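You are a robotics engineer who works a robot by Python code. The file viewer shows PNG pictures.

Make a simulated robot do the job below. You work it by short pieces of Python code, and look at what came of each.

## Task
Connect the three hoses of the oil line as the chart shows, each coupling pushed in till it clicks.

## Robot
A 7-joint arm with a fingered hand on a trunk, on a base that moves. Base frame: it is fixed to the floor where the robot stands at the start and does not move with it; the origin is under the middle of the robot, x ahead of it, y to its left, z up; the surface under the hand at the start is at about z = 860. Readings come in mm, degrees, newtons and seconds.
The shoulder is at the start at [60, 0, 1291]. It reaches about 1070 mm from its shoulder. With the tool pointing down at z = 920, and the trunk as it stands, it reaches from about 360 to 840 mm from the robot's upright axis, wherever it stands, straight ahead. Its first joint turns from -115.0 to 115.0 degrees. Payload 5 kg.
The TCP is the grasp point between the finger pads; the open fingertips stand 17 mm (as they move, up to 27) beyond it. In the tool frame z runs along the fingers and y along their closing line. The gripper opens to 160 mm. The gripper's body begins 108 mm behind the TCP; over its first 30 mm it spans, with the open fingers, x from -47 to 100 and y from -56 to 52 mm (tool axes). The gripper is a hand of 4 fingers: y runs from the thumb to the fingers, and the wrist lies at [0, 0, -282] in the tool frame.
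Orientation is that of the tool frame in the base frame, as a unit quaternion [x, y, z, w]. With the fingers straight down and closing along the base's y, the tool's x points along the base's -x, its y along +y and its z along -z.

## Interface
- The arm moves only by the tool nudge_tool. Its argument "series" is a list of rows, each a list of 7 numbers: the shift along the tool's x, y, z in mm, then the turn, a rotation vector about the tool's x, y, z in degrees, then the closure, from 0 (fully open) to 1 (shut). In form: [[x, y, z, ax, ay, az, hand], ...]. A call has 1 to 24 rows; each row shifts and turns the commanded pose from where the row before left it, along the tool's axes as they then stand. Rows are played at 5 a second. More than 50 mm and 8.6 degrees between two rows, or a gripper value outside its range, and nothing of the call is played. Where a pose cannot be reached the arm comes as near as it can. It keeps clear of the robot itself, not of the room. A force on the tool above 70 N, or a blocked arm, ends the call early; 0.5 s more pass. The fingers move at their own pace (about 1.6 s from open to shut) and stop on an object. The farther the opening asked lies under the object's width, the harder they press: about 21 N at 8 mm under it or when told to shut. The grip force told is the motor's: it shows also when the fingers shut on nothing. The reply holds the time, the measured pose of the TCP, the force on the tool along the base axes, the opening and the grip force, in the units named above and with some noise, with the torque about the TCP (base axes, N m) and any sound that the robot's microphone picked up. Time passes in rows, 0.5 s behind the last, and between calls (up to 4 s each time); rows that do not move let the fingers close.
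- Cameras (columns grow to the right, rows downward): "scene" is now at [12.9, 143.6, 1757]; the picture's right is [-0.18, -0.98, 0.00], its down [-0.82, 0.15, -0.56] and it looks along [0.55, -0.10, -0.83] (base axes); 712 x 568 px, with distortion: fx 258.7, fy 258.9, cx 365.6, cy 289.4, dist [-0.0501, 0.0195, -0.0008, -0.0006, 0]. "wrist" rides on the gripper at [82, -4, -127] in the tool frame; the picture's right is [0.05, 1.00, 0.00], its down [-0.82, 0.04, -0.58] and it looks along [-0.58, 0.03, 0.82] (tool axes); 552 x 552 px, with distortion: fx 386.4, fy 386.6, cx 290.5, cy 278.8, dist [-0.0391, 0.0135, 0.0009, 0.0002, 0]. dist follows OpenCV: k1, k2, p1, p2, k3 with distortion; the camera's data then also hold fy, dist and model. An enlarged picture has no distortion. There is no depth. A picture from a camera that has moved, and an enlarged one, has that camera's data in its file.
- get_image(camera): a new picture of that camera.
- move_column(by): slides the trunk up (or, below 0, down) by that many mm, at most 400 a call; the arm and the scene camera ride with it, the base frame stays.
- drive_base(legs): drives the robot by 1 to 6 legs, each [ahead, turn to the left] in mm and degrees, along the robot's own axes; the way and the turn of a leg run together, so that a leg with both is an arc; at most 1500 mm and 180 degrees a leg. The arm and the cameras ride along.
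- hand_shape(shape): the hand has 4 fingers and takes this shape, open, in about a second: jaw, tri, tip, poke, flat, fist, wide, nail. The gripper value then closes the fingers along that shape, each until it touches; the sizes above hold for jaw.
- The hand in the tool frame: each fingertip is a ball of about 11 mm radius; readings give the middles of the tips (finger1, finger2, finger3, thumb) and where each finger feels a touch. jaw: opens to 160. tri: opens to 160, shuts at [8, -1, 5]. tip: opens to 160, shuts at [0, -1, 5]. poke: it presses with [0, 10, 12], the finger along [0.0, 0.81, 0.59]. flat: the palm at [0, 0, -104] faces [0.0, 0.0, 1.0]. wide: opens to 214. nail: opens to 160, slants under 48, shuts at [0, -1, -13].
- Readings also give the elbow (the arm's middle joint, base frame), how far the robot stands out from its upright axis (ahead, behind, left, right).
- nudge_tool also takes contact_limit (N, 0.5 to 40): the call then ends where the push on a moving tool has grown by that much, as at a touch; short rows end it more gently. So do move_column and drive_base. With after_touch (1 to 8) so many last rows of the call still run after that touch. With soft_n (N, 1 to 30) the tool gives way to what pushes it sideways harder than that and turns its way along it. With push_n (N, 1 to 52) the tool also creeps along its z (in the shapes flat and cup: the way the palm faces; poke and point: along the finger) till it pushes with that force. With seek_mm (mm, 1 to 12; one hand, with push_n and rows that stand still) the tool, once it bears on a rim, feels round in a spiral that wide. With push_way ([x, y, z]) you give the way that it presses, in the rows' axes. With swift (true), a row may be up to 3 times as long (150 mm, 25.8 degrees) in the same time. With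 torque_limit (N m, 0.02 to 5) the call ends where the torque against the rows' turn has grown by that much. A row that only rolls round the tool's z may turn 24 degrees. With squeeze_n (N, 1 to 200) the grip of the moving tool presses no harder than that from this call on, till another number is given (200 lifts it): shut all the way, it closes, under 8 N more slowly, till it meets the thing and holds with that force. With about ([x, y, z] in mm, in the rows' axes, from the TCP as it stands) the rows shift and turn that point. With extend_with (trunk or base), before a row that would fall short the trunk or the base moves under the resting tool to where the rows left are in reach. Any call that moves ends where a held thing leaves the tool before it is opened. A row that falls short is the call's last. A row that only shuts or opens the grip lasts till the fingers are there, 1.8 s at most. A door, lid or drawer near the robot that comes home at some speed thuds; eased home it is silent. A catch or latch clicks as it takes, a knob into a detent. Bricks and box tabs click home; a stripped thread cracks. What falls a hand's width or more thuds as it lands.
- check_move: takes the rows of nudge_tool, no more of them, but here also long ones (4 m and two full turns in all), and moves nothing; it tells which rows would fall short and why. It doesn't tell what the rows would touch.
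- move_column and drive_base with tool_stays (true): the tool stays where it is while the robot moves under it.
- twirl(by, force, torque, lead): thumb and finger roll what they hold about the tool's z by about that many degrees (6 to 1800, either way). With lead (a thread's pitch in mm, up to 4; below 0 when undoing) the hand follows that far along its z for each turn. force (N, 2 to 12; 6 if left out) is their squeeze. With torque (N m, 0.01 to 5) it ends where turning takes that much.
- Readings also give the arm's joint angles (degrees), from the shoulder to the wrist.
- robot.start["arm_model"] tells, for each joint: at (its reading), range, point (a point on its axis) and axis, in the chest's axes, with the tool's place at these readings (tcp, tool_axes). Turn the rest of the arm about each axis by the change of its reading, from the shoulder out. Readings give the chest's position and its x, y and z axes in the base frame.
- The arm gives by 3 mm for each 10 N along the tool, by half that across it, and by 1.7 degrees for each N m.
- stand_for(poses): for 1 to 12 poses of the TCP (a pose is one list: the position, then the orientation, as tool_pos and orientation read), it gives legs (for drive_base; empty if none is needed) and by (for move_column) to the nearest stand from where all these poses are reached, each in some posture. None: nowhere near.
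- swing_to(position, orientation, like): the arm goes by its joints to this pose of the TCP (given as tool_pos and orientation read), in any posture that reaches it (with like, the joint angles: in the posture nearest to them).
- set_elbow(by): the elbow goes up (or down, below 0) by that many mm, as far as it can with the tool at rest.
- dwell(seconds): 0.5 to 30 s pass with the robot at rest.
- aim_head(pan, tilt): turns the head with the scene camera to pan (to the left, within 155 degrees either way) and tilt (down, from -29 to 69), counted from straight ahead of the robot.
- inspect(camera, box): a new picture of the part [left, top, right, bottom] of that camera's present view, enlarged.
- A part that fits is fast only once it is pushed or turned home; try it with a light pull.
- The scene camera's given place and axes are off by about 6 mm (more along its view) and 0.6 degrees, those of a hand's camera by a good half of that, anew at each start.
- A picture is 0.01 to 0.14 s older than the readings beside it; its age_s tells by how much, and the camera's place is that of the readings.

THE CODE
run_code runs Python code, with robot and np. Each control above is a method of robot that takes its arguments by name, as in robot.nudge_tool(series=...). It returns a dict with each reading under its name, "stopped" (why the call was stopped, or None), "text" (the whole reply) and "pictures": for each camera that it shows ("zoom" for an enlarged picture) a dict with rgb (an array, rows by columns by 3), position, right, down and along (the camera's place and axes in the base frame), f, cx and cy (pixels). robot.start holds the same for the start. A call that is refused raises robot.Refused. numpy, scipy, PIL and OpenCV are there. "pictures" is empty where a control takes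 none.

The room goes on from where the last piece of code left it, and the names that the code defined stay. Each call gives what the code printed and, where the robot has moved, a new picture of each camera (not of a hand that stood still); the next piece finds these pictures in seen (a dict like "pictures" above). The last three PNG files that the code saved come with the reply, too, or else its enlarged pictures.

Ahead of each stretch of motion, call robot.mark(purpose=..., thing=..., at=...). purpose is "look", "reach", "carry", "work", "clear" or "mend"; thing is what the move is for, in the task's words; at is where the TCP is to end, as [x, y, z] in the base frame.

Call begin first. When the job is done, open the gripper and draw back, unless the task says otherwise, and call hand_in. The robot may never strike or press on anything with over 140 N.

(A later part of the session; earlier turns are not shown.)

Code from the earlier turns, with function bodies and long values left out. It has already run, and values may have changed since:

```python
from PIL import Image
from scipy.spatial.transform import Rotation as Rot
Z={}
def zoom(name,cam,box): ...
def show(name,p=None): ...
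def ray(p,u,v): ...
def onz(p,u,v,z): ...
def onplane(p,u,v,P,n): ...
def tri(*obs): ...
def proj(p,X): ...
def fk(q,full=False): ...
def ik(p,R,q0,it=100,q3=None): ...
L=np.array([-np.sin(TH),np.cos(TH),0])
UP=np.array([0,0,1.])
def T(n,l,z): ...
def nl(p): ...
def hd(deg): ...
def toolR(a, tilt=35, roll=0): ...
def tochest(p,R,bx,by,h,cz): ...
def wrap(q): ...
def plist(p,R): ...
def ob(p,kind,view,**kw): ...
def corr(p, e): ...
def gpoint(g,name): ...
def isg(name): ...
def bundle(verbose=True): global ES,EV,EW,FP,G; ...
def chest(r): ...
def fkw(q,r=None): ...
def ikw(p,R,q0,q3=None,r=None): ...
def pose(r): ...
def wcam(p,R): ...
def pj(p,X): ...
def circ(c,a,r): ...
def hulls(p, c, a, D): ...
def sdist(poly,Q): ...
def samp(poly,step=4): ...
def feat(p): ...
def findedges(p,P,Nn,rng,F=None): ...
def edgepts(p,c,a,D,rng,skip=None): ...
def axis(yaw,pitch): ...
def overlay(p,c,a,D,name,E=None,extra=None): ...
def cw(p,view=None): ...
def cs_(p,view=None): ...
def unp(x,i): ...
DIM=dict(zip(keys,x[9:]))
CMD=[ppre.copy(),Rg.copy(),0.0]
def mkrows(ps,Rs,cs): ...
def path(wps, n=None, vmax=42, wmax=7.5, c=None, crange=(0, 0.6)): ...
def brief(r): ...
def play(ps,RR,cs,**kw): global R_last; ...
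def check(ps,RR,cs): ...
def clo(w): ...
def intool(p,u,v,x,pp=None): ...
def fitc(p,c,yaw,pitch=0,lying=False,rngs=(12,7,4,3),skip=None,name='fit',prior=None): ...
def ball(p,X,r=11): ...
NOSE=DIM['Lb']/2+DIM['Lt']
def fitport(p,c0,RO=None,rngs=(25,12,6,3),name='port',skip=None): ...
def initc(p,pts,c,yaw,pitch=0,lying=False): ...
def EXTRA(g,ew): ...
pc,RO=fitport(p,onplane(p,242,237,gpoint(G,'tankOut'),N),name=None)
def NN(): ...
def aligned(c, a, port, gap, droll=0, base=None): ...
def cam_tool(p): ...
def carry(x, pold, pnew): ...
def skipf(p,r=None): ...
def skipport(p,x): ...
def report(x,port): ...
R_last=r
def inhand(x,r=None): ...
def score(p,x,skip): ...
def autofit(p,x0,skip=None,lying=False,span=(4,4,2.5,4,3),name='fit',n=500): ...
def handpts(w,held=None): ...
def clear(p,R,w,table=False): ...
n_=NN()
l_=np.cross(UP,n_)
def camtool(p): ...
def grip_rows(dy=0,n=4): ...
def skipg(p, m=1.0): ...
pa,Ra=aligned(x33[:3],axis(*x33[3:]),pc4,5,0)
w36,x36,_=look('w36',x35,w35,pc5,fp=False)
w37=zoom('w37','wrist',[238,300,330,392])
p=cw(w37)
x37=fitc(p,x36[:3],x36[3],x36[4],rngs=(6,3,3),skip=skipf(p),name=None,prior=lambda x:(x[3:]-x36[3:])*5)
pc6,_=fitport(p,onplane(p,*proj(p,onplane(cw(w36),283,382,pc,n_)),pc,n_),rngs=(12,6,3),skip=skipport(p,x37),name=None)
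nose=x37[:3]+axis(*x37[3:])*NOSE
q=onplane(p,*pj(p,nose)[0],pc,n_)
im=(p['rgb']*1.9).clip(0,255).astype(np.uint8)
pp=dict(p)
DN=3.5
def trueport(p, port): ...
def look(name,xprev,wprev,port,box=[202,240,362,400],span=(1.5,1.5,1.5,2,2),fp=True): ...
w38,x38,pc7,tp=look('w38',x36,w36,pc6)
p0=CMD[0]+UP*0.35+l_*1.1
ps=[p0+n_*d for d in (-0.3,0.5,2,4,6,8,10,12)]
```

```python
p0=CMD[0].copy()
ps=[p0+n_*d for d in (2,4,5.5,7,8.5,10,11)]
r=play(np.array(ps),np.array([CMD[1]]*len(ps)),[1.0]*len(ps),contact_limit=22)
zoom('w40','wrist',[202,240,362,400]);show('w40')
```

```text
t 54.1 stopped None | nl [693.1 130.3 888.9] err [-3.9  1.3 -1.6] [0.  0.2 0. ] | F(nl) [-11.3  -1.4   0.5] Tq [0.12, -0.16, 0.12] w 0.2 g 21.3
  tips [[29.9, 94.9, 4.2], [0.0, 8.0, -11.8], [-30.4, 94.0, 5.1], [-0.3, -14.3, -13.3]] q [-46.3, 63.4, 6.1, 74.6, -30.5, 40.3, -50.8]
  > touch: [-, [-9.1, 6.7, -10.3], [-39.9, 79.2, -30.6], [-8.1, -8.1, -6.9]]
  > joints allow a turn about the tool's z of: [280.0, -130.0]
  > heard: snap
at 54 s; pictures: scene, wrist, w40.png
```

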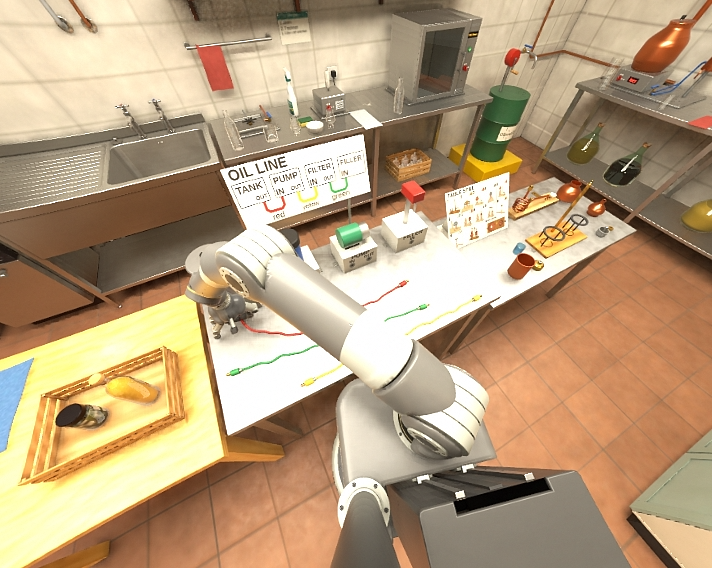

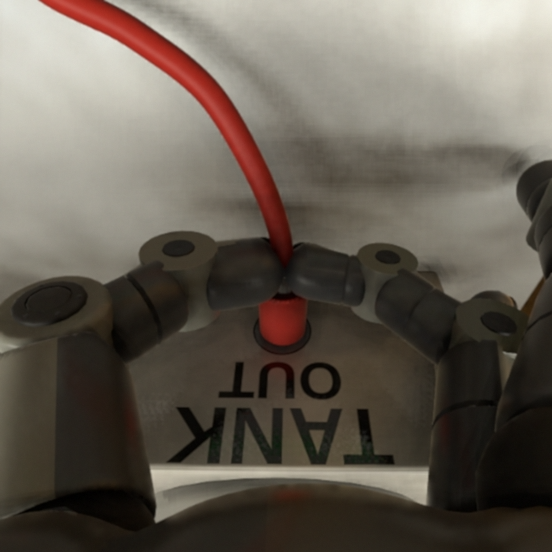

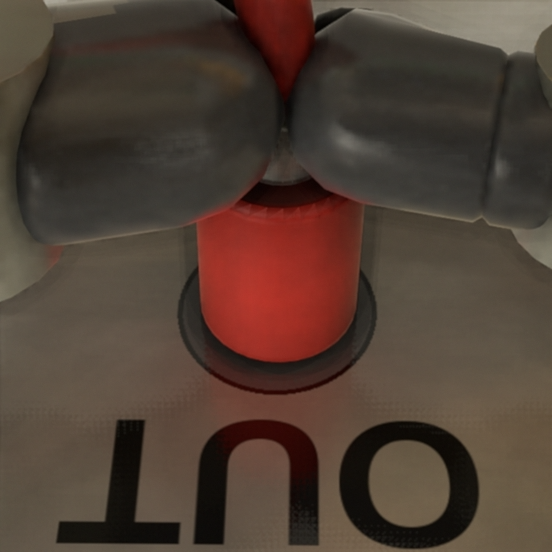

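```python
p0=CMD[0].copy()
ps=[p0-n_*d for d in (3.5,6,7.5,7.5,7.5)]
r=play(np.array(ps),np.array([CMD[1]]*len(ps)),[1.0]*len(ps))
zoom('w41','wrist',[202,240,362,400]);show('w41')
zoom('s7','scene',[340,255,460,350]);show('s7')
```

```text
t 55.2 stopped None | nl [691.9 129.3 890.6] err [2.3 0.3 0.1] [0.  0.2 0. ] | F(nl) [1.1 0.2 0.1] Tq [-0.02, 0.0, 0.05] w 0.2 g 20.8
  tips [[30.7, 94.5, 3.4], [0.0, 8.0, -11.8], [-30.3, 94.5, 4.1], [-0.3, -14.3, -13.3]] q [-46.5, 62.9, 6.0, 75.5, -30.5, 39.6, -50.2]
  > mean force: [0.45, 1.42, 0.25]
  > touch: [-, -, [-39.8, 79.5, -28.7], [-10.9, -10.1, -10.9]]
  > joints allow a turn about the tool's z of: [280.0, -140.0]
at 55 s; pictures: scene, wrist, w41.png, s7.png
```

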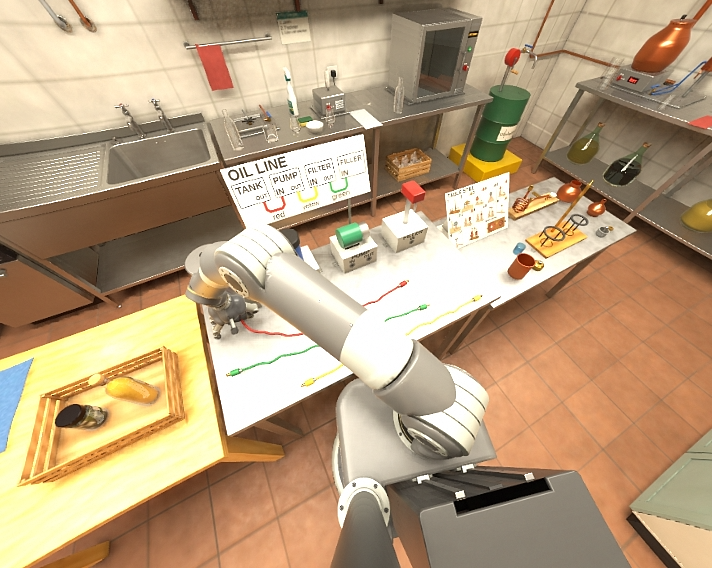

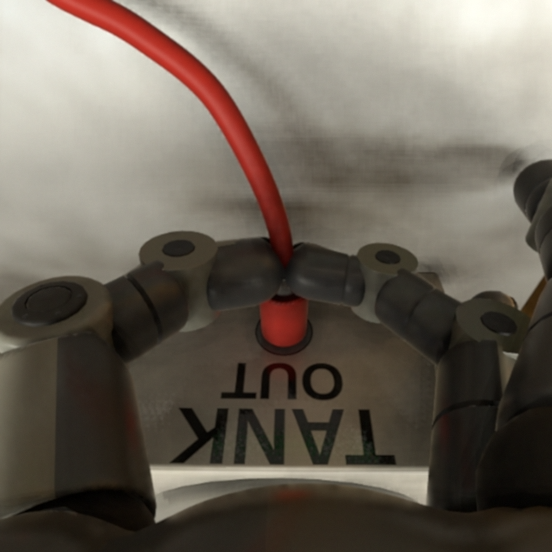

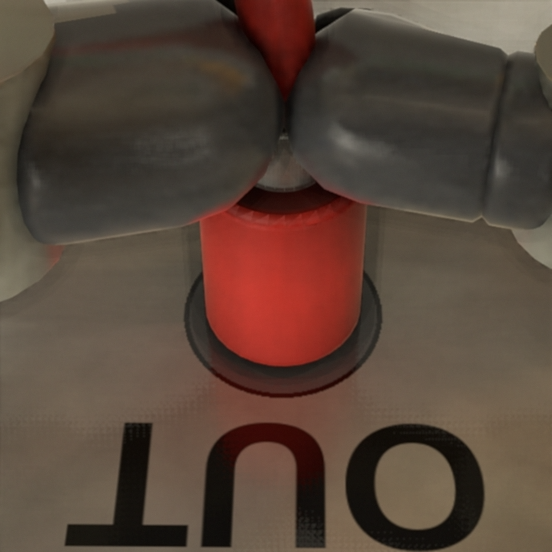

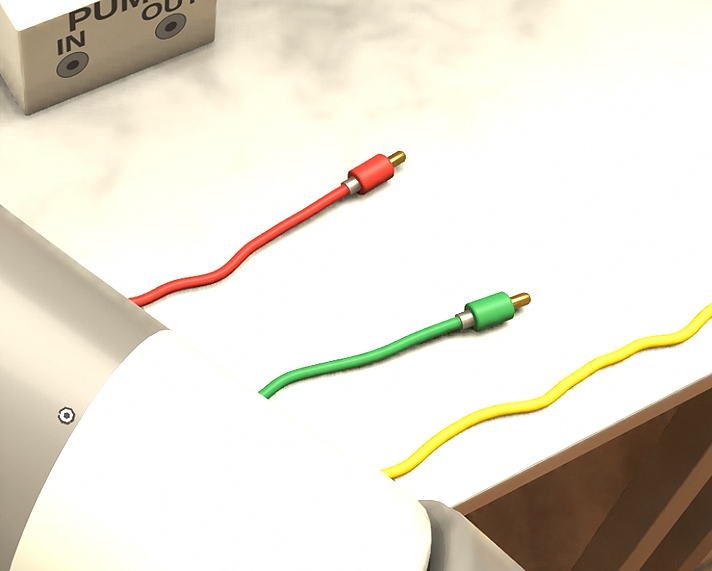

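```python
p0=CMD[0].copy()
ps=[p0-n_*d for d in (1.5,3,3,3)]
r=play(np.array(ps),np.array([CMD[1]]*len(ps)),[1.0]*len(ps))
zoom('w42','wrist',[202,240,362,400]);show('w42')
p=cs_(Z['s7'],2)
def scenefit(p,b,t,name='fit'):
    c0=onz(p,*b,869.8);t0=onz(p,*t,869.8);yaw=np.degrees(np.arctan2(*(t0-c0)[1::-1]));print('scene',c0,nl(c0),round(yaw,1));return np.r_[c0,yaw,0]
xRR=scenefit(p,(371,173),(404,155));xGR=scenefit(p,(489,311),(529,298))
```

```text
t 56.1 stopped None | nl [691.1 128.7 890.4] err [ 4.5 -0.3 -0.1] [0.2 0.2 0. ] | F(nl) [ 6.5  1.  -0.2] Tq [-0.08, 0.07, 0.04] w 0.2 g 20.6
  tips [[30.7, 94.5, 3.4], [0.7, 7.6, -11.4], [-30.3, 94.5, 4.1], [-0.3, -14.3, -13.3]] q [-46.5, 62.6, 6.0, 75.9, -30.5, 39.4, -50.0]
  > mean force: [5.21, 3.89, 0.05]
  > joints allow a turn about the tool's z of: [280.0, -140.0]
scene [ 739.4 -163.7  869.8] [ 562.9 -506.6  869.8] -55.5
scene [ 629.5 -237.7  869.8] [ 430.8 -516.8  869.8] -68.2
at 56 s; pictures: scene, wrist, w42.png
```

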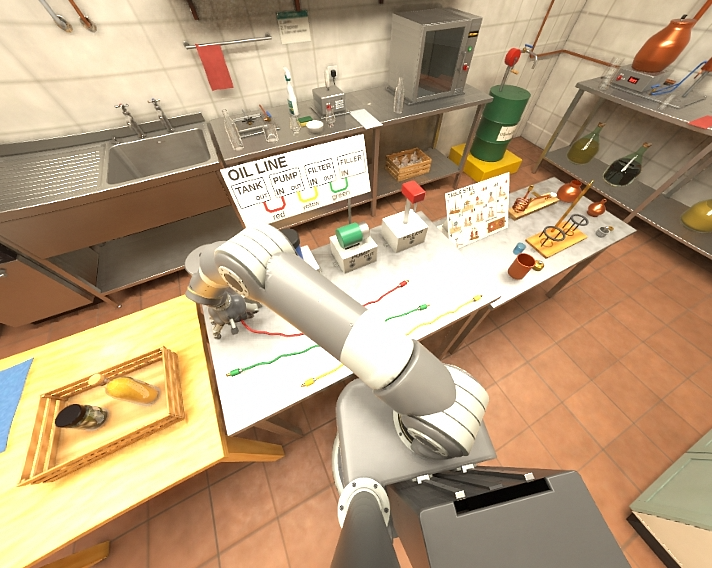

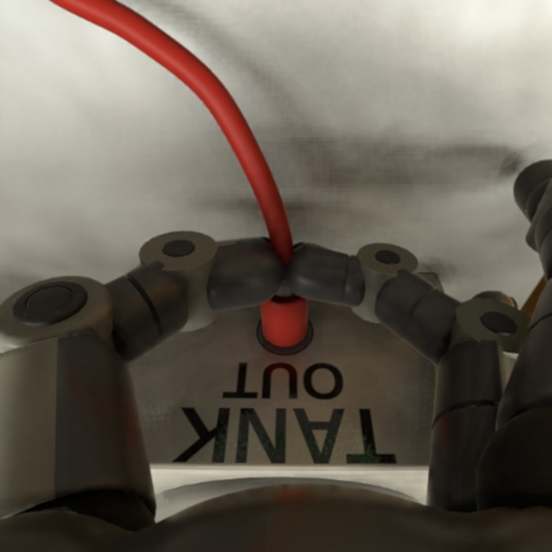

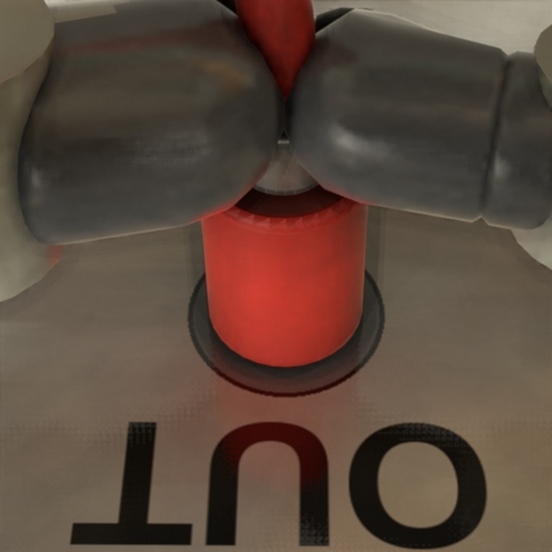

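```python
BN=np.array([0,-1.3,-12.3])
def grasp_pose(x,tilt=7,skew=0):
    a=hd(x[3]);R=toolR(hd(x[3]+skew),tilt,0);c=x[:3].copy();c[2]=869.8
    return c-a*21.3+UP*1.8-R@BN,R
def prefix(pl,ps,c):
    return [np.vstack([ps,pl[0]]),np.concatenate([[CMD[1]]*len(ps),pl[1]]),np.r_[[c]*len(ps),pl[2]]]
def release_to(wps,w=27,vmax=45,wmax=8):
    save=[CMD[0].copy(),CMD[1].copy(),CMD[2]]
    first=[CMD[0]-NN()*0.3,CMD[0]-NN()*2+UP*4]
    CMD[0]=first[-1];CMD[2]=clo(w);pl=path(wps,vmax=vmax,wmax=wmax);CMD[:]=save
    return prefix(pl,np.array(first),clo(w))
def summary(pl,w): print(len(pl[0]),'rows; clearances',[clear(p,R,w)[0] for p,R in zip(pl[0],pl[1])])
pg,Rg=grasp_pose(xRR)
pl=release_to([(CMD[0]-n_*25+UP*45,toolR(hd(24),10)),(T(600,-200,960),toolR(hd(-15),8)),(pg+UP*45+L*25,toolR(hd(xRR[3]+4),7)),(pg+UP*24,Rg)])
summary(pl,27);print(robot.check_move(series=mkrows(*pl)[:24])['text'])
```

```text
22 rows; clearances [10.0, 12.0, 24.4, 37.1, 30.3, 20.7, 21.2, 20.0, 21.0, 33.9, 24.2, 19.6, 19.5, 18.9, 22.5, 37.3, 19.2, 22.3, 25.0, 26.7, 31.6, 33.1]
every row is in reach
fingertips at the last pose, as now bent (base frame): [[791.0, -69.0, 876.0], [735.0, -141.0, 894.0], [825.0, -118.0, 882.0], [717.0, -153.0, 896.0]]
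at 56 s; pictures: scene, wrist
```

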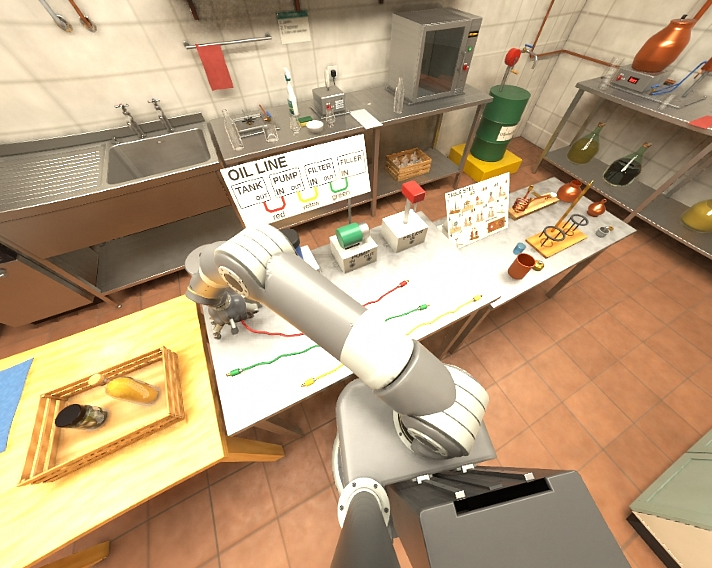

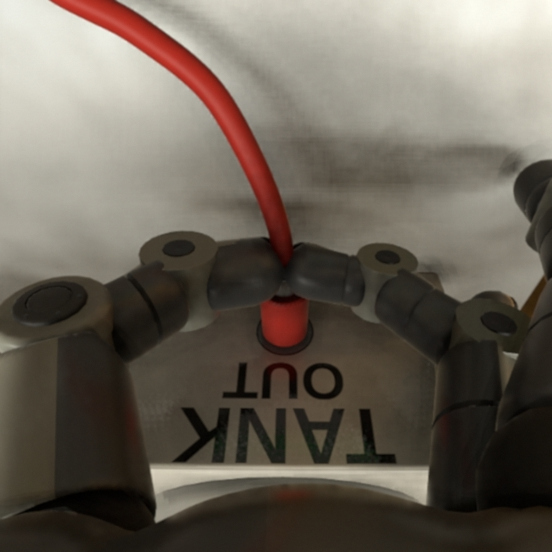

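```python
pl=release_to([(CMD[0]-n_*30+UP*45,toolR(hd(25),10)),(T(575,-200,955),toolR(hd(-15),8)),(pg+UP*45+L*25,toolR(hd(xRR[3]+4),7)),(pg+UP*24,Rg)])
summary(pl,27)
robot.mark(purpose='clear',thing='red hose coupling in TANK OUT',at=[float(v) for v in pl[0][3]])
robot.mark(purpose='reach',thing='red hose, right coupling',at=[float(v) for v in pg])
r=play(*pl)
def looklying(name,x0,box=None,span=(3,3,1.2,4,0)):
    W=robot.get_image(camera='wrist')['pictures']['wrist'];u,v=proj(cw(W),x0[:3]);u,v=int(u),int(v)
    w=zoom(name,'wrist',box or [u-70,v-70,u+70,v+70]);p=cw(w)
    x=autofit(p,x0,skipf(p),lying=True,span=span,n=400);inhand(x);return w,x
w43,x43=looklying('w43',xRR)
```

```text
22 rows; clearances [10.0, 12.0, 26.2, 42.8, 39.7, 34.1, 37.1, 39.5, 41.1, 47.5, 46.6, 40.4, 38.4, 35.2, 33.5, 47.5, 27.2, 26.6, 26.5, 26.8, 31.6, 33.1]
t 62.6 stopped None | nl [ 561.8 -487.8  884.9] err [-0.7 -1.   1.5] [ 0.1 -0.  -0.1] | F(nl) [0.4 0.8 0.4] Tq [-0.02, -0.01, -0.01] w 26.9 g 0.0
  tips [[29.8, 125.3, -15.7], [-0.5, 23.7, -10.8], [-29.9, 124.1, -15.6], [0.0, -26.7, -14.0]] q [3.5, 50.6, -6.1, 105.3, -10.0, 24.1, -31.8]
  > joints allow a turn about the tool's z of: [270.0, -180.0]
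fit [ 740.3 -164.   868.4] nl [ 563.6 -507.3  868.4] yaw/pitch [-53.4   0.2] med 0.25 {'body': 196, 'tip': 51, 'fer': 85}
in tool [-17.4   0.1  18.7] axis [-0.992, 0.039, 0.118] | sleeve middle ahead of tips 20.7 below tips 28.9
at 63 s; pictures: scene, wrist, fit.png
```

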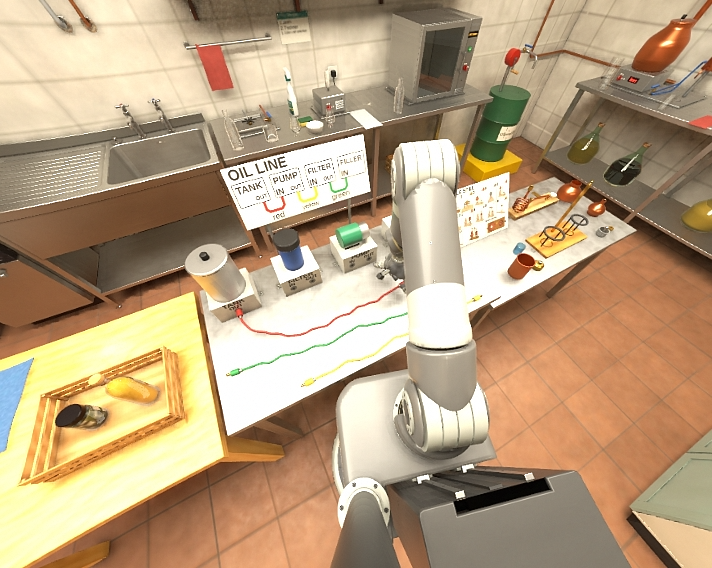

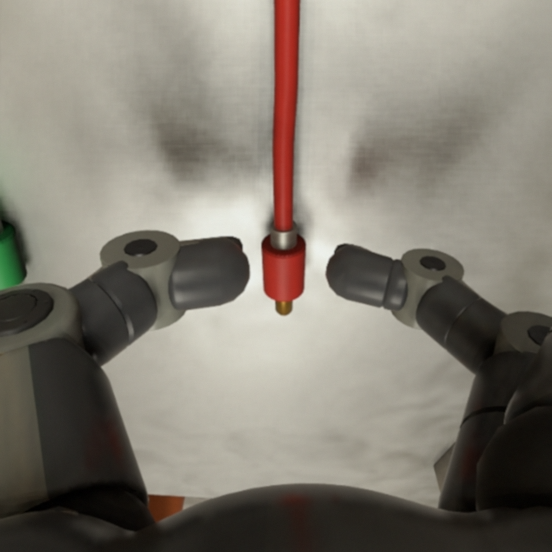

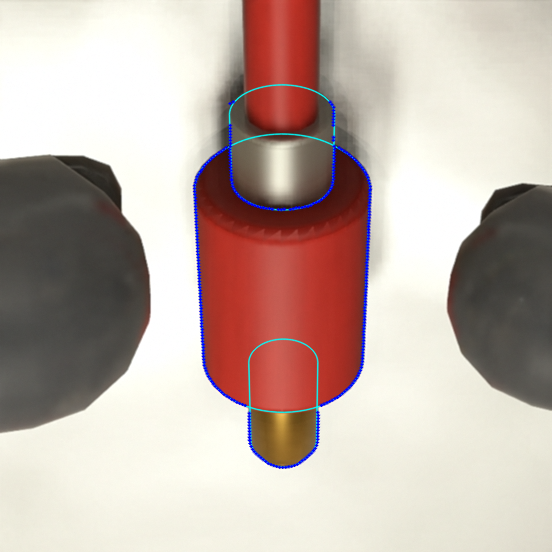

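```python
def descend(w,x,tilt=7,skew=0):
    global Rg
    pt,_=camtool(w);bias=pt-CMD[0]
    a=hd(x[3]);Rg=toolR(hd(x[3]+skew),tilt,0)
    pg=x[:3]-a*21.3+UP*1.8-Rg@BN-bias
    h=CMD[0][2]-pg[2];hs=[v for v in (h-4,h-9,h-14,h-19,h-24) if v>5]+[4,2,0.5,-1,-2.3,-3.6,-4.9]
    ps=np.array([pg+UP*v for v in hs])
    r=play(ps,np.array([Rg]*len(ps)),[clo(24)]*len(ps),contact_limit=2.5)
    CMD[1]=Rg.copy()
    p_,R_=pose(r);print('tip heights',((np.array(r['fingertips'])@R_.T+p_)[:,2]-860.3).round(1));return r
r=descend(w43,x43)
w44,x44=looklying('w44',x43,span=(1.5,1.5,1,2,0))
```

```text
t 64.7 stopped stopped in row 8: the force on the tool changed by as much as was asked; the commanded pose now lies on the row's line, as far along as the tool got | nl [ 562.6 -486.7  859. ] err [0.9 0.  6.4] [ 0.  -0.1 -0.2] | F(nl) [-0.3  0.4  1. ] Tq [0.0, 0.0, 0.02] w 24.0 g 0.0
  tips [[29.8, 125.3, -15.7], [0.0, 23.6, -12.3], [-30.0, 121.1, -11.7], [-0.3, -24.1, -13.7]] q [3.9, 53.8, -5.6, 104.3, -10.2, 21.3, -32.1]
  > touch: [-, [6.4, 15.7, -1.3], -, [8.4, -16.2, -1.1]]
  > joints allow a turn about the tool's z of: [280.0, -180.0]
  > stopped in row 8: the force on the tool changed by as much as was asked; the commanded pose now lies on the row's line, as far along as the tool got
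tip heights [10.8 10.9 14.1 12.3]
fit [ 740.1 -163.5  868.8] nl [ 563.7 -506.8  868.8] yaw/pitch [-53.4   0.2] med 0.22 {'body': 205, 'tip': 46, 'fer': 99}
in tool [-21.1  -1.3  -7.3] axis [-0.993, 0.004, 0.12] | sleeve middle ahead of tips 21.5 below tips 3.2
at 65 s; pictures: scene, wrist, fit.png
```

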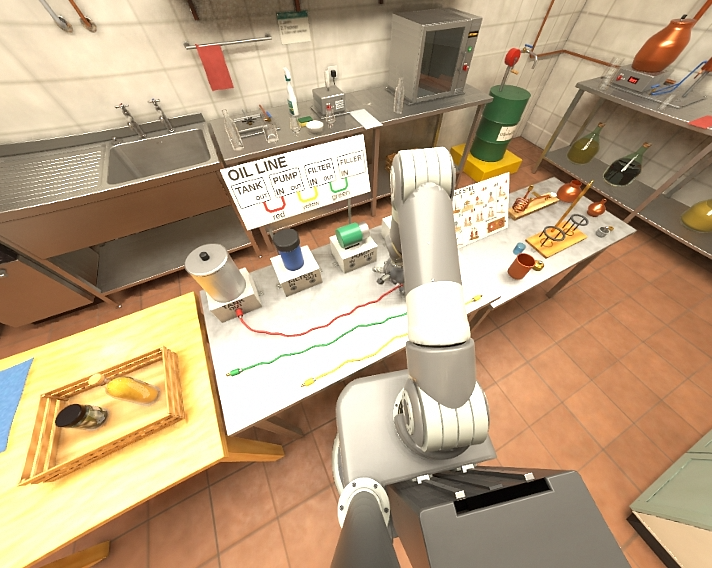

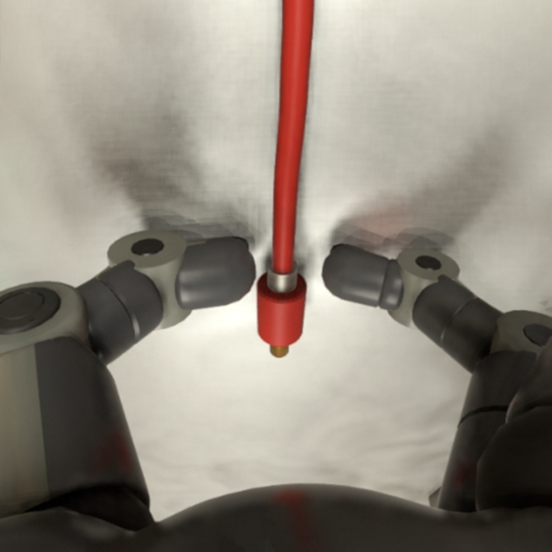

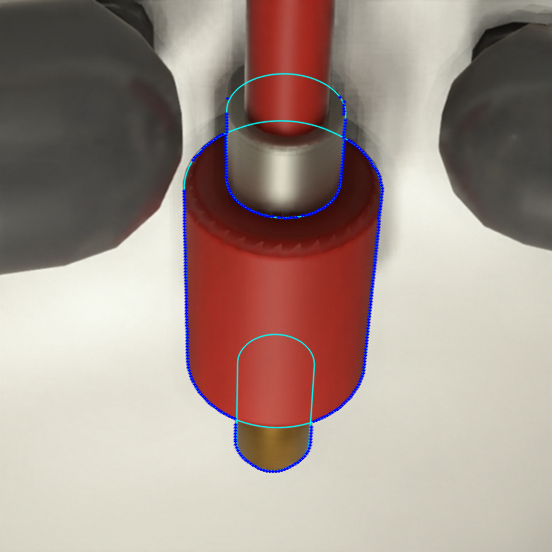

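```python
CT=np.array([-21.4,-1.1,-6.3]);AT=np.array([-0.982,0.0,0.185])
def prepose(port,gap=10,yaw=0,roll=0,tilt=11):
    R=toolR(hd(G['th']+yaw),tilt,roll);return port+UP*2-NN()*(NOSE+DN+gap)-R@CT,R
def grip_carry(wps,dy=-1.0,vmax=30,wmax=7.5):
    g=grip_rows(dy);R0=CMD[1].copy()
    save=[CMD[0].copy(),CMD[1].copy(),CMD[2]];CMD[0]=g[-1]+UP*6;CMD[2]=1.0
    pl=path([(g[-1]+UP*20,R0)]+wps,vmax=vmax,wmax=wmax,c=1.0);CMD[:]=save
    return prefix(pl,np.array(g+[g[-1]+UP*6]),1.0)
port=gpoint(G,'pumpIn');ppi,Ri=prepose(port,10,2)
pl=grip_carry([(T(615,-395,902),toolR(hd(-5),9)),(ppi,Ri)])
summary(pl,2);print(robot.check_move(series=mkrows(*pl)[:24])['text'])
robot.mark(purpose='carry',thing='red hose coupling to PUMP IN',at=[float(v) for v in ppi])
r=play(*pl)
def look0(name,port,box=[202,240,362,400]):
    w=zoom(name,'wrist',box);p=cw(w);pt,Rt=camtool(w);a=Rt@AT
    x=autofit(p,np.r_[pt+Rt@CT,np.degrees(np.arctan2(a[1],a[0])),np.degrees(np.arcsin(a[2]))],skipf(p),span=(2,2,2,3,3),n=400);inhand(x)
    pcn,_=fitport(p,port,RO=12.76,rngs=(22,12,6,3),skip=skipport(p,x))
    tp=trueport(p,pcn);report(x,tp);show(name);return w,x,pcn,tp
w45,x45,pc,tp=look0('w45',port)
```

```text
18 rows; clearances [65.2, 65.2, 65.2, 65.1, 64.6, 64.7, 54.7, 46.8, 39.9, 33.1, 27.3, 23.6, 22.4, 24.0, 33.0, 40.4, 42.3, 42.8]
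every row is in reach
fingertips at the last pose, as now bent (base frame): [[659.0, 112.0, 900.0], [738.0, 40.0, 903.0], [712.0, 139.0, 907.0], [762.0, 0.0, 905.0]]
t 68.8 stopped None | nl [ 665.1 -350.2  891.4] err [0.3 1.1 1.4] [ 0.3 -0.   0. ] | F(nl) [-0.1  0.  -0.2] Tq [0.01, 0.02, -0.01] w 0.1 g 9.8
  tips [[30.6, 94.0, 4.7], [-0.4, 8.5, -12.2], [-29.9, 94.7, 4.2], [0.3, -13.7, -13.6]] q [10.7, 52.9, 17.8, 102.5, -39.3, 21.1, -83.8]
  > touch: [-, [-8.4, 7.5, -9.9], -, [-9.3, -8.1, -8.9]]
  > joints allow a turn about the tool's z of: [350.0, -110.0]
fit [767.7  31.8 903. ] nl [ 683.8 -350.4  903. ] yaw/pitch [34.8  1. ] med 0.28 {'body': 92, 'tip': 34, 'fer': 3}
in tool [-20.6  -0.7  -7.8] axis [-0.982, 0.06, 0.177] | sleeve middle ahead of tips 21.2 below tips 1.4
port [806.5  50.7 898.9] nl [ 726.9 -353.   898.9] shift [-0.7 -1.2  0.6] R 12.76 med 0.01 98
nose rel port (ahead,left,up) [-10.18, 5.49, 2.41] yaw err 5.48 pitch 0.96
at 69 s; pictures: scene, wrist, fit.png, port.png, w45.png
```

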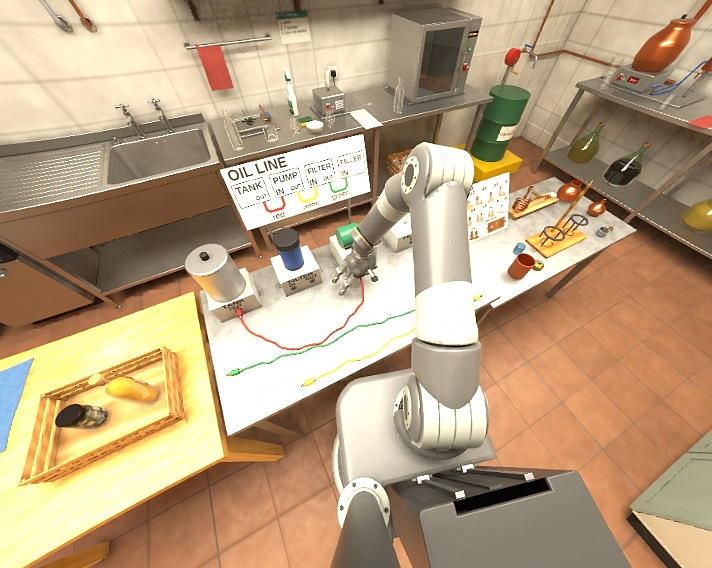

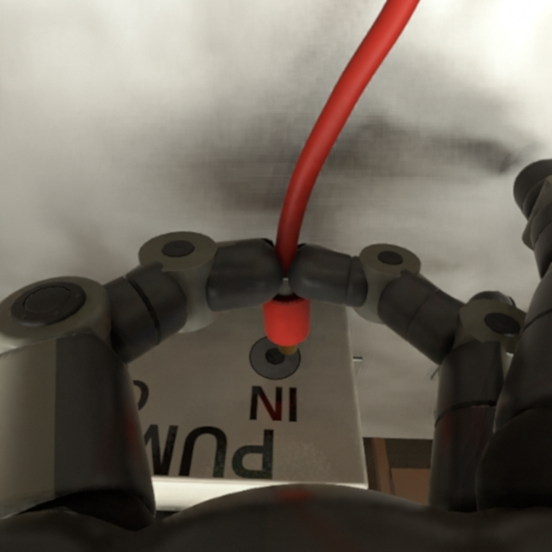

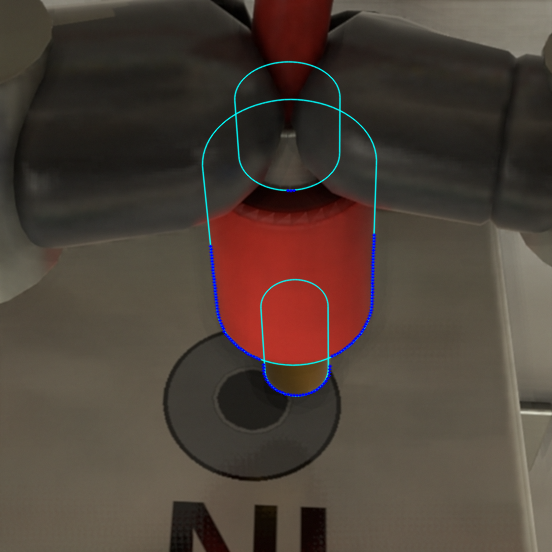

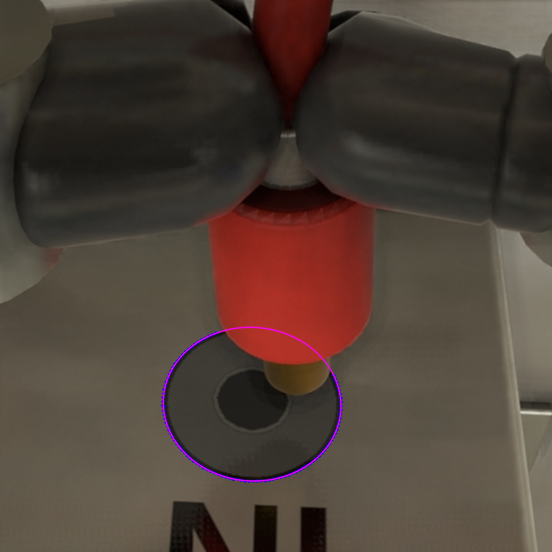

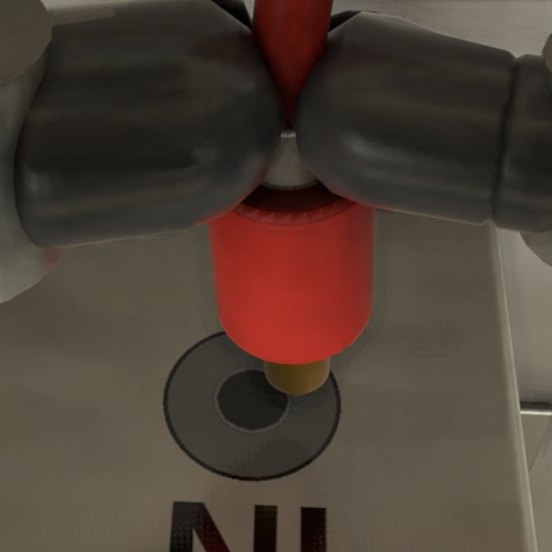

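```python
pa,Ra=aligned(x45[:3],axis(*x45[3:]),tp,3.5,0)
print(clear(pa+n_*19,Ra,2,True))
robot.mark(purpose='work',thing='red hose coupling into PUMP IN',at=[float(v) for v in pa+n_*19])
r=play(*path([(pa,Ra)],n=3))
w46,x46,pc,tp=look('w46',x45,w45,pc)
```

```text
((15.2, 'pump', 'f30'), (7.2, 'f12'))
t 69.9 stopped None | nl [ 670.6 -352.6  889. ] err [-0.5 -0.5  0.6] [ 0.1 -0.1 -0. ] | F(nl) [-0.2 -0.2 -0.1] Tq [0.06, 0.02, -0.04] w 0.1 g 10.0
  tips [[30.6, 94.0, 4.7], [0.9, 9.6, -12.5], [-29.9, 94.7, 4.2], [0.3, -14.7, -14.0]] q [8.3, 53.4, 15.7, 100.7, -37.8, 22.7, -79.4]
  > touch: [-, [-8.7, 8.0, -10.5], -, [-9.0, -8.9, -8.4]]
  > joints allow a turn about the tool's z of: [340.0, -110.0]
fit [774.9  31.  899.4] nl [ 689.7 -354.6  899.4] yaw/pitch [29.3  0.1] med 0.29 {'body': 94, 'tip': 35, 'fer': 8}
in tool [-20.7  -0.7  -6.9] axis [-0.983, 0.059, 0.173] | sleeve middle ahead of tips 22.2 below tips 2.6
port [806.9  50.4 898.7] nl [ 727.1 -353.4  898.7] shift [ 0.2 -0.4 -0.2] R 12.76 med 0.01 102
nose rel port (ahead,left,up) [-4.39, -1.34, -1.5] yaw err -0.1 pitch 0.13
at 70 s; pictures: scene, wrist, fit.png, port.png, w46.png
```

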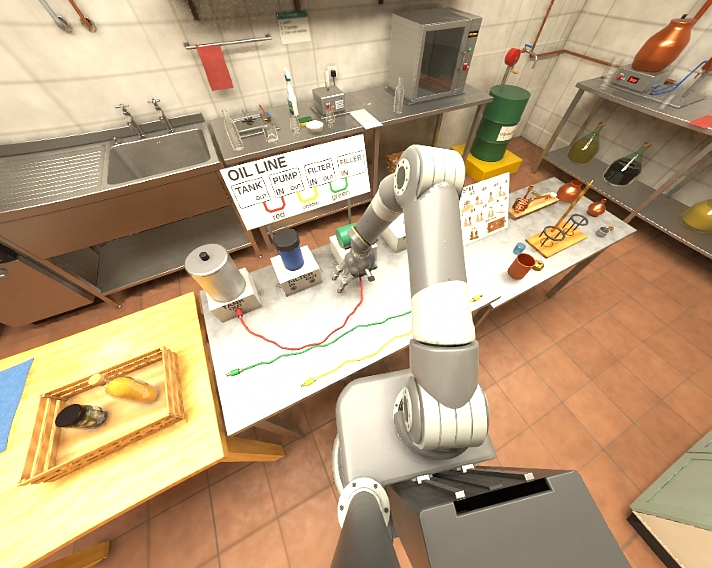

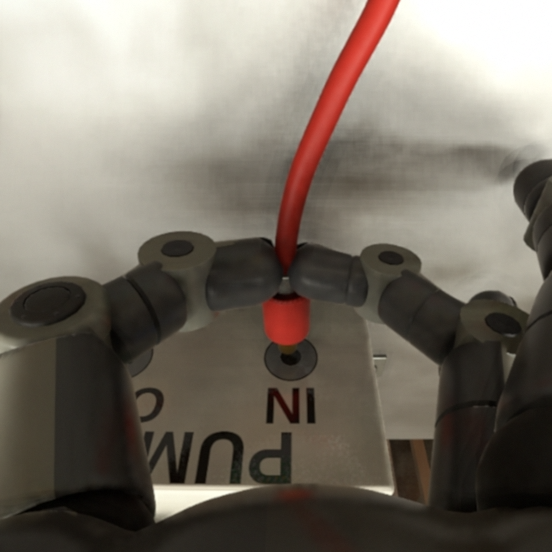

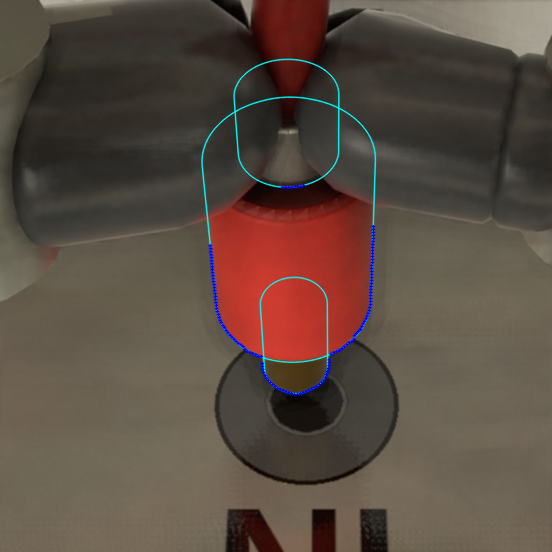

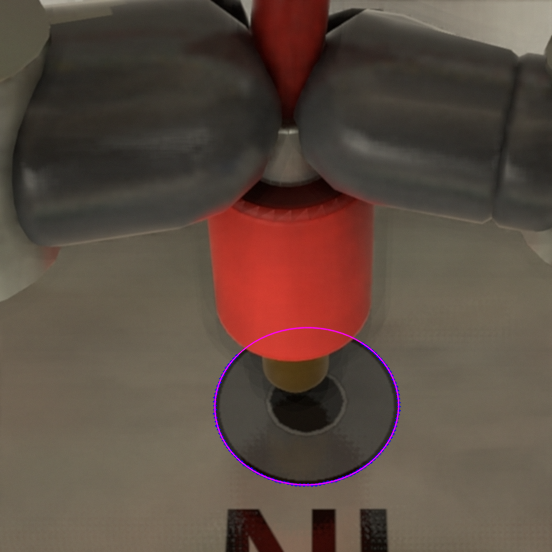

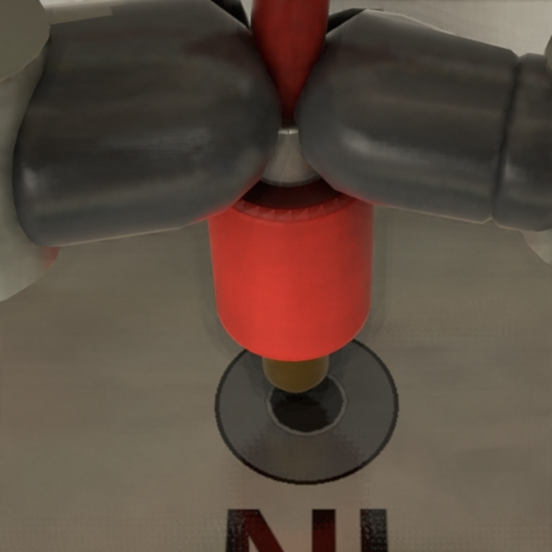

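```python
def offs(x,tp):
    d=x[:3]+axis(*x[3:])*NOSE-tp;return d@n_,d@l_,d[2]
def push(x,tp,limit=14,total=21.5,dyaw=0,up=0):
    g,le,u=offs(x,tp);p0=CMD[0]-l_*le-UP*(u-up);R0=CMD[1].copy()
    ds=[min(0.8,-g-1)]+[-g+v for v in (-1,0.8,2.8,5.5,8.5,11.5,14,16.2,18.2,20,21.5) if v<total and -g+v>1]+[-g+total]
    ps=[];Rs=[]
    for d in ds:
        f=np.clip((d+g-3)/9,0,1);dR=Rot.from_euler('z',dyaw*f,degrees=True).as_matrix()
        piv=p0+n_*d+R0@np.array([-8,-1,-11.]);ps.append(piv+dR@(p0+n_*d-piv));Rs.append(dR@R0)
    r=play(np.array(ps),np.array(Rs),[1.0]*len(ps),contact_limit=limit)
    if r['stopped']:
        Rm=pose(r)[1];CMD[1]=min(Rs,key=lambda R:Rot.from_matrix(R.T@Rm).magnitude())
    return r
r=push(x46,tp)
zoom('w47','wrist',[202,240,362,400]);show('w47')
```

```text
t 72.8 stopped stopped in row 12: the force on the tool changed by as much as was asked; the commanded pose now lies on the row's line, as far along as the tool got | nl [ 691.1 -351.   890.1] err [-5.8 -0.2  0.2] [-0.   0.  -0.2] | F(nl) [ 3.4 -0.4  0.1] Tq [-0.01, 0.04, 0.01] w 0.1 g 21.1
  tips [[30.2, 94.7, 4.1], [-0.2, 8.9, -12.4], [-29.9, 94.7, 4.2], [0.3, -13.9, -14.2]] q [8.0, 55.0, 16.7, 96.6, -37.9, 26.0, -81.0]
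  > touch: [-, [-8.8, 7.8, -9.7], -, [-10.5, -9.1, -11.8]]
  > joints allow a turn about the tool's z of: [340.0, -110.0]
  > heard: snap
  > stopped in row 12: the force on the tool changed by as much as was asked; the commanded pose now lies on the row's line, as far along as the tool got
at 73 s; pictures: scene, wrist, w47.png
```

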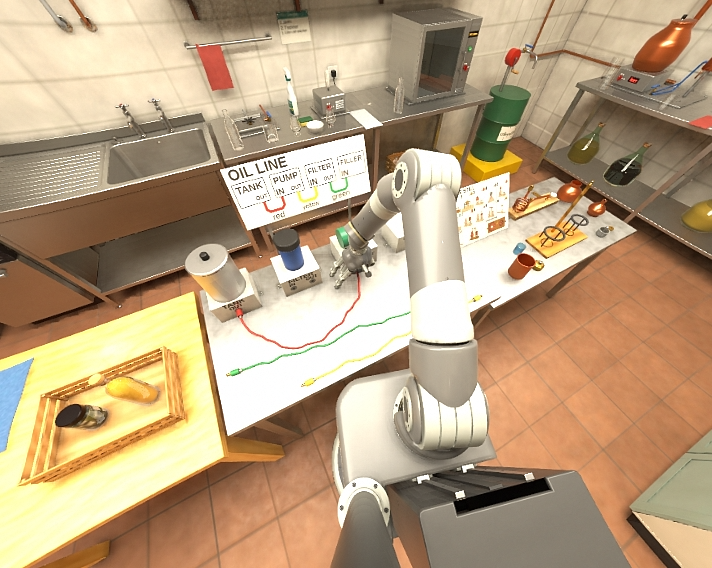

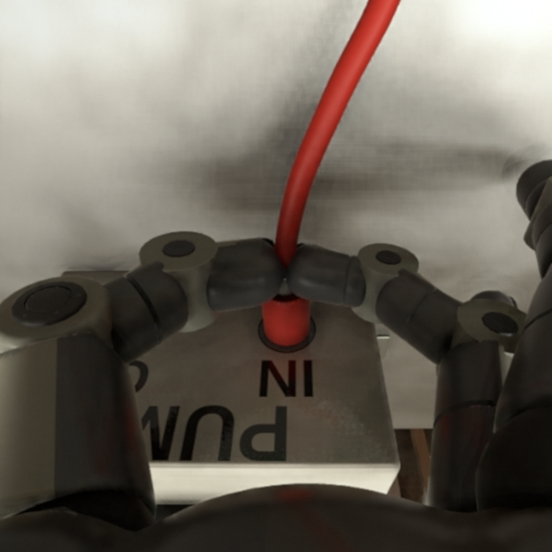

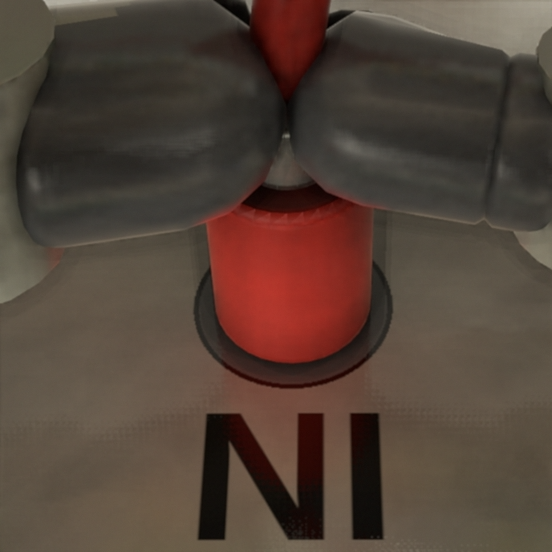

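```python
def push(x,tp,limit=14,total=21.5,dyaw=0,up=0):
    g,le,u=offs(x,tp);p0=CMD[0]-l_*le-UP*(u-up);R0=CMD[1].copy()
    ds=[min(0.8,-g-1)]+[-g+v for v in (-1,0.8,2.8,5.5,8.5,11.5,14,16.2,18.2,20,21.5) if v<total and -g+v>1]+[-g+total]
    ps=[];Rs=[]
    for d in ds:
        f=np.clip((d+g-3)/9,0,1);dR=Rot.from_euler('z',dyaw*f,degrees=True).as_matrix()
        piv=p0+n_*d+R0@np.array([-2,-1,-11.]);ps.append(piv+dR@(p0+n_*d-piv));Rs.append(dR@R0)
    r=play(np.array(ps),np.array(Rs),[1.0]*len(ps),contact_limit=limit)
    if r['stopped']:
        Rm=pose(r)[1];CMD[1]=min(Rs,key=lambda R:Rot.from_matrix(R.T@Rm).magnitude())
    return r
s8=zoom('s8','scene',[215,305,335,400]);show('s8')
```

```text
at 73 s; pictures: s8.png
```

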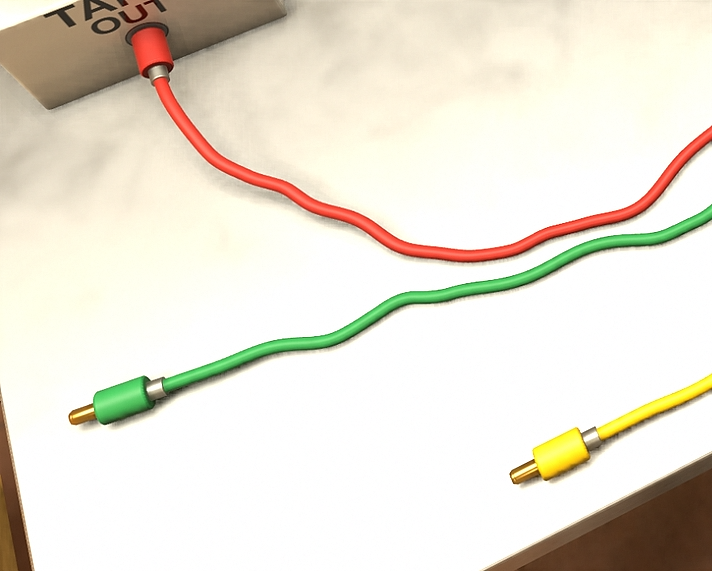

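```python
p=cs_(s8,2);xGL=scenefit(p,(124,400),(70,418));xYL=scenefit(p,(562,453),(511,478))
pg,Rg=grasp_pose(xGL,skew=3)
pl=release_to([(CMD[0]-n_*30+UP*45,toolR(hd(32),10)),(T(575,-80,955),toolR(hd(72),8)),(pg+UP*45-L*25,toolR(hd(xGL[3]-2),7)),(pg+UP*24,Rg)])
summary(pl,27);print(robot.check_move(series=mkrows(*pl)[:24])['text'])
q=np.array(R_last['joint angles'])
for p_i,R_i in list(zip(pl[0],pl[1]))[::2]:
    q,e=ikw(p_i,R_i,q);print(np.round(q),round(e,4))
```

```text
scene [345.8 424.8 869.8] [510.2 199.4 869.8] 112.2
scene [325.5 166.  869.8] [365.1 -15.8 869.8] 118.9
20 rows; clearances [7.4, 7.7, 16.5, 41.5, 65.1, 74.2, 81.2, 91.8, 95.5, 98.7, 104.5, 110.7, 117.9, 126.1, 138.4, 137.7, 141.6, 142.8, 141.7, 141.2]
every row is in reach
fingertips at the last pose, as now bent (base frame): [[276.0, 338.0, 877.0], [342.0, 400.0, 896.0], [252.0, 393.0, 883.0], [363.0, 410.0, 898.0]]
[  8.  55.  17.  97. -38.  26. -81.] 0.0
[ 10.  51.  19. 100. -38.  27. -84.] 0.0
[ 15.  46.  23. 107. -40.  27. -92.] 0.0001
[ 11.  43.  25. 113. -42.  25. -94.] 0.0
[  3.  41.  26. 117. -44.  25. -92.] 0.0
[ -6.  41.  28. 117. -46.  26. -91.] 0.0
[-13.  43.  30. 116. -49.  27. -92.] 0.0
[-20.  46.  31. 114. -52.  29. -93.] 0.0
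[-27.  51.  32. 108. -55.  32. -98.] 0.0
[ -32.   58.   34.  100.  -58.   36. -106.] 0.0
at 73 s; pictures: scene, wrist
```

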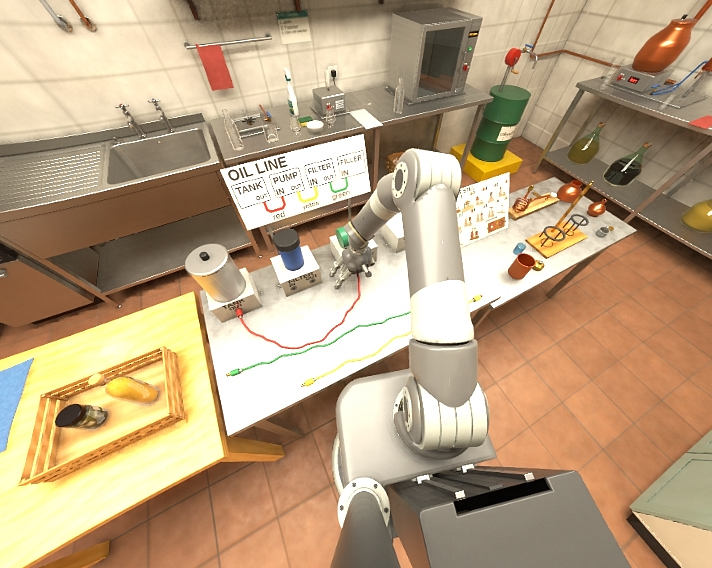

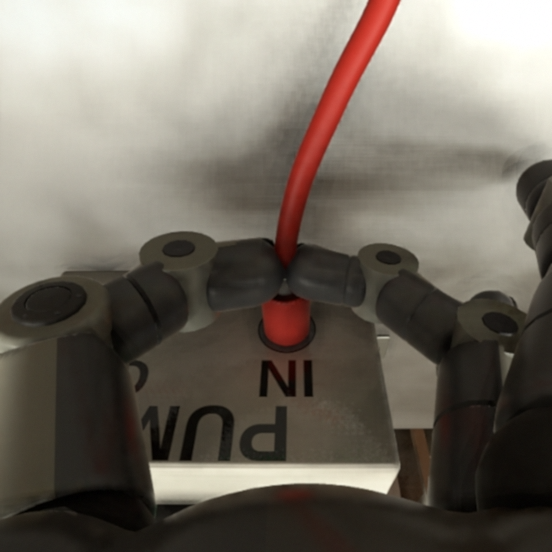

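```python
robot.mark(purpose='reach',thing='green hose, left coupling',at=[float(v) for v in pg])
r=play(*pl)
w48,x48=looklying('w48',xGL)
```

```text
t 78.2 stopped None | nl [505.1 179.8 885.1] err [-1.2 -0.1  1.7] [-0.2 -0.1 -0.1] | F(nl) [ 0.5 -0.2 -0.1] Tq [-0.01, -0.02, 0.01] w 28.5 g 0.1
  tips [[29.8, 124.9, -15.0], [-0.1, 24.7, -12.0], [-29.2, 124.1, -15.1], [0.0, -26.5, -13.6]] q [-33.5, 59.8, 34.0, 98.3, -58.9, 37.0, -107.3]
  > joints allow a turn about the tool's z of: [360.0, -70.0]
fit [346.5 422.5 869.8] nl [509.7 197.1 869.8] yaw/pitch [113.2  -0.1] med 0.29 {'body': 199, 'tip': 52, 'fer': 80}
in tool [-15.7  -3.2  17.3] axis [-0.992, -0.033, 0.12] | sleeve middle ahead of tips 19.2 below tips 28.0
at 78 s; pictures: scene, wrist, fit.png
```

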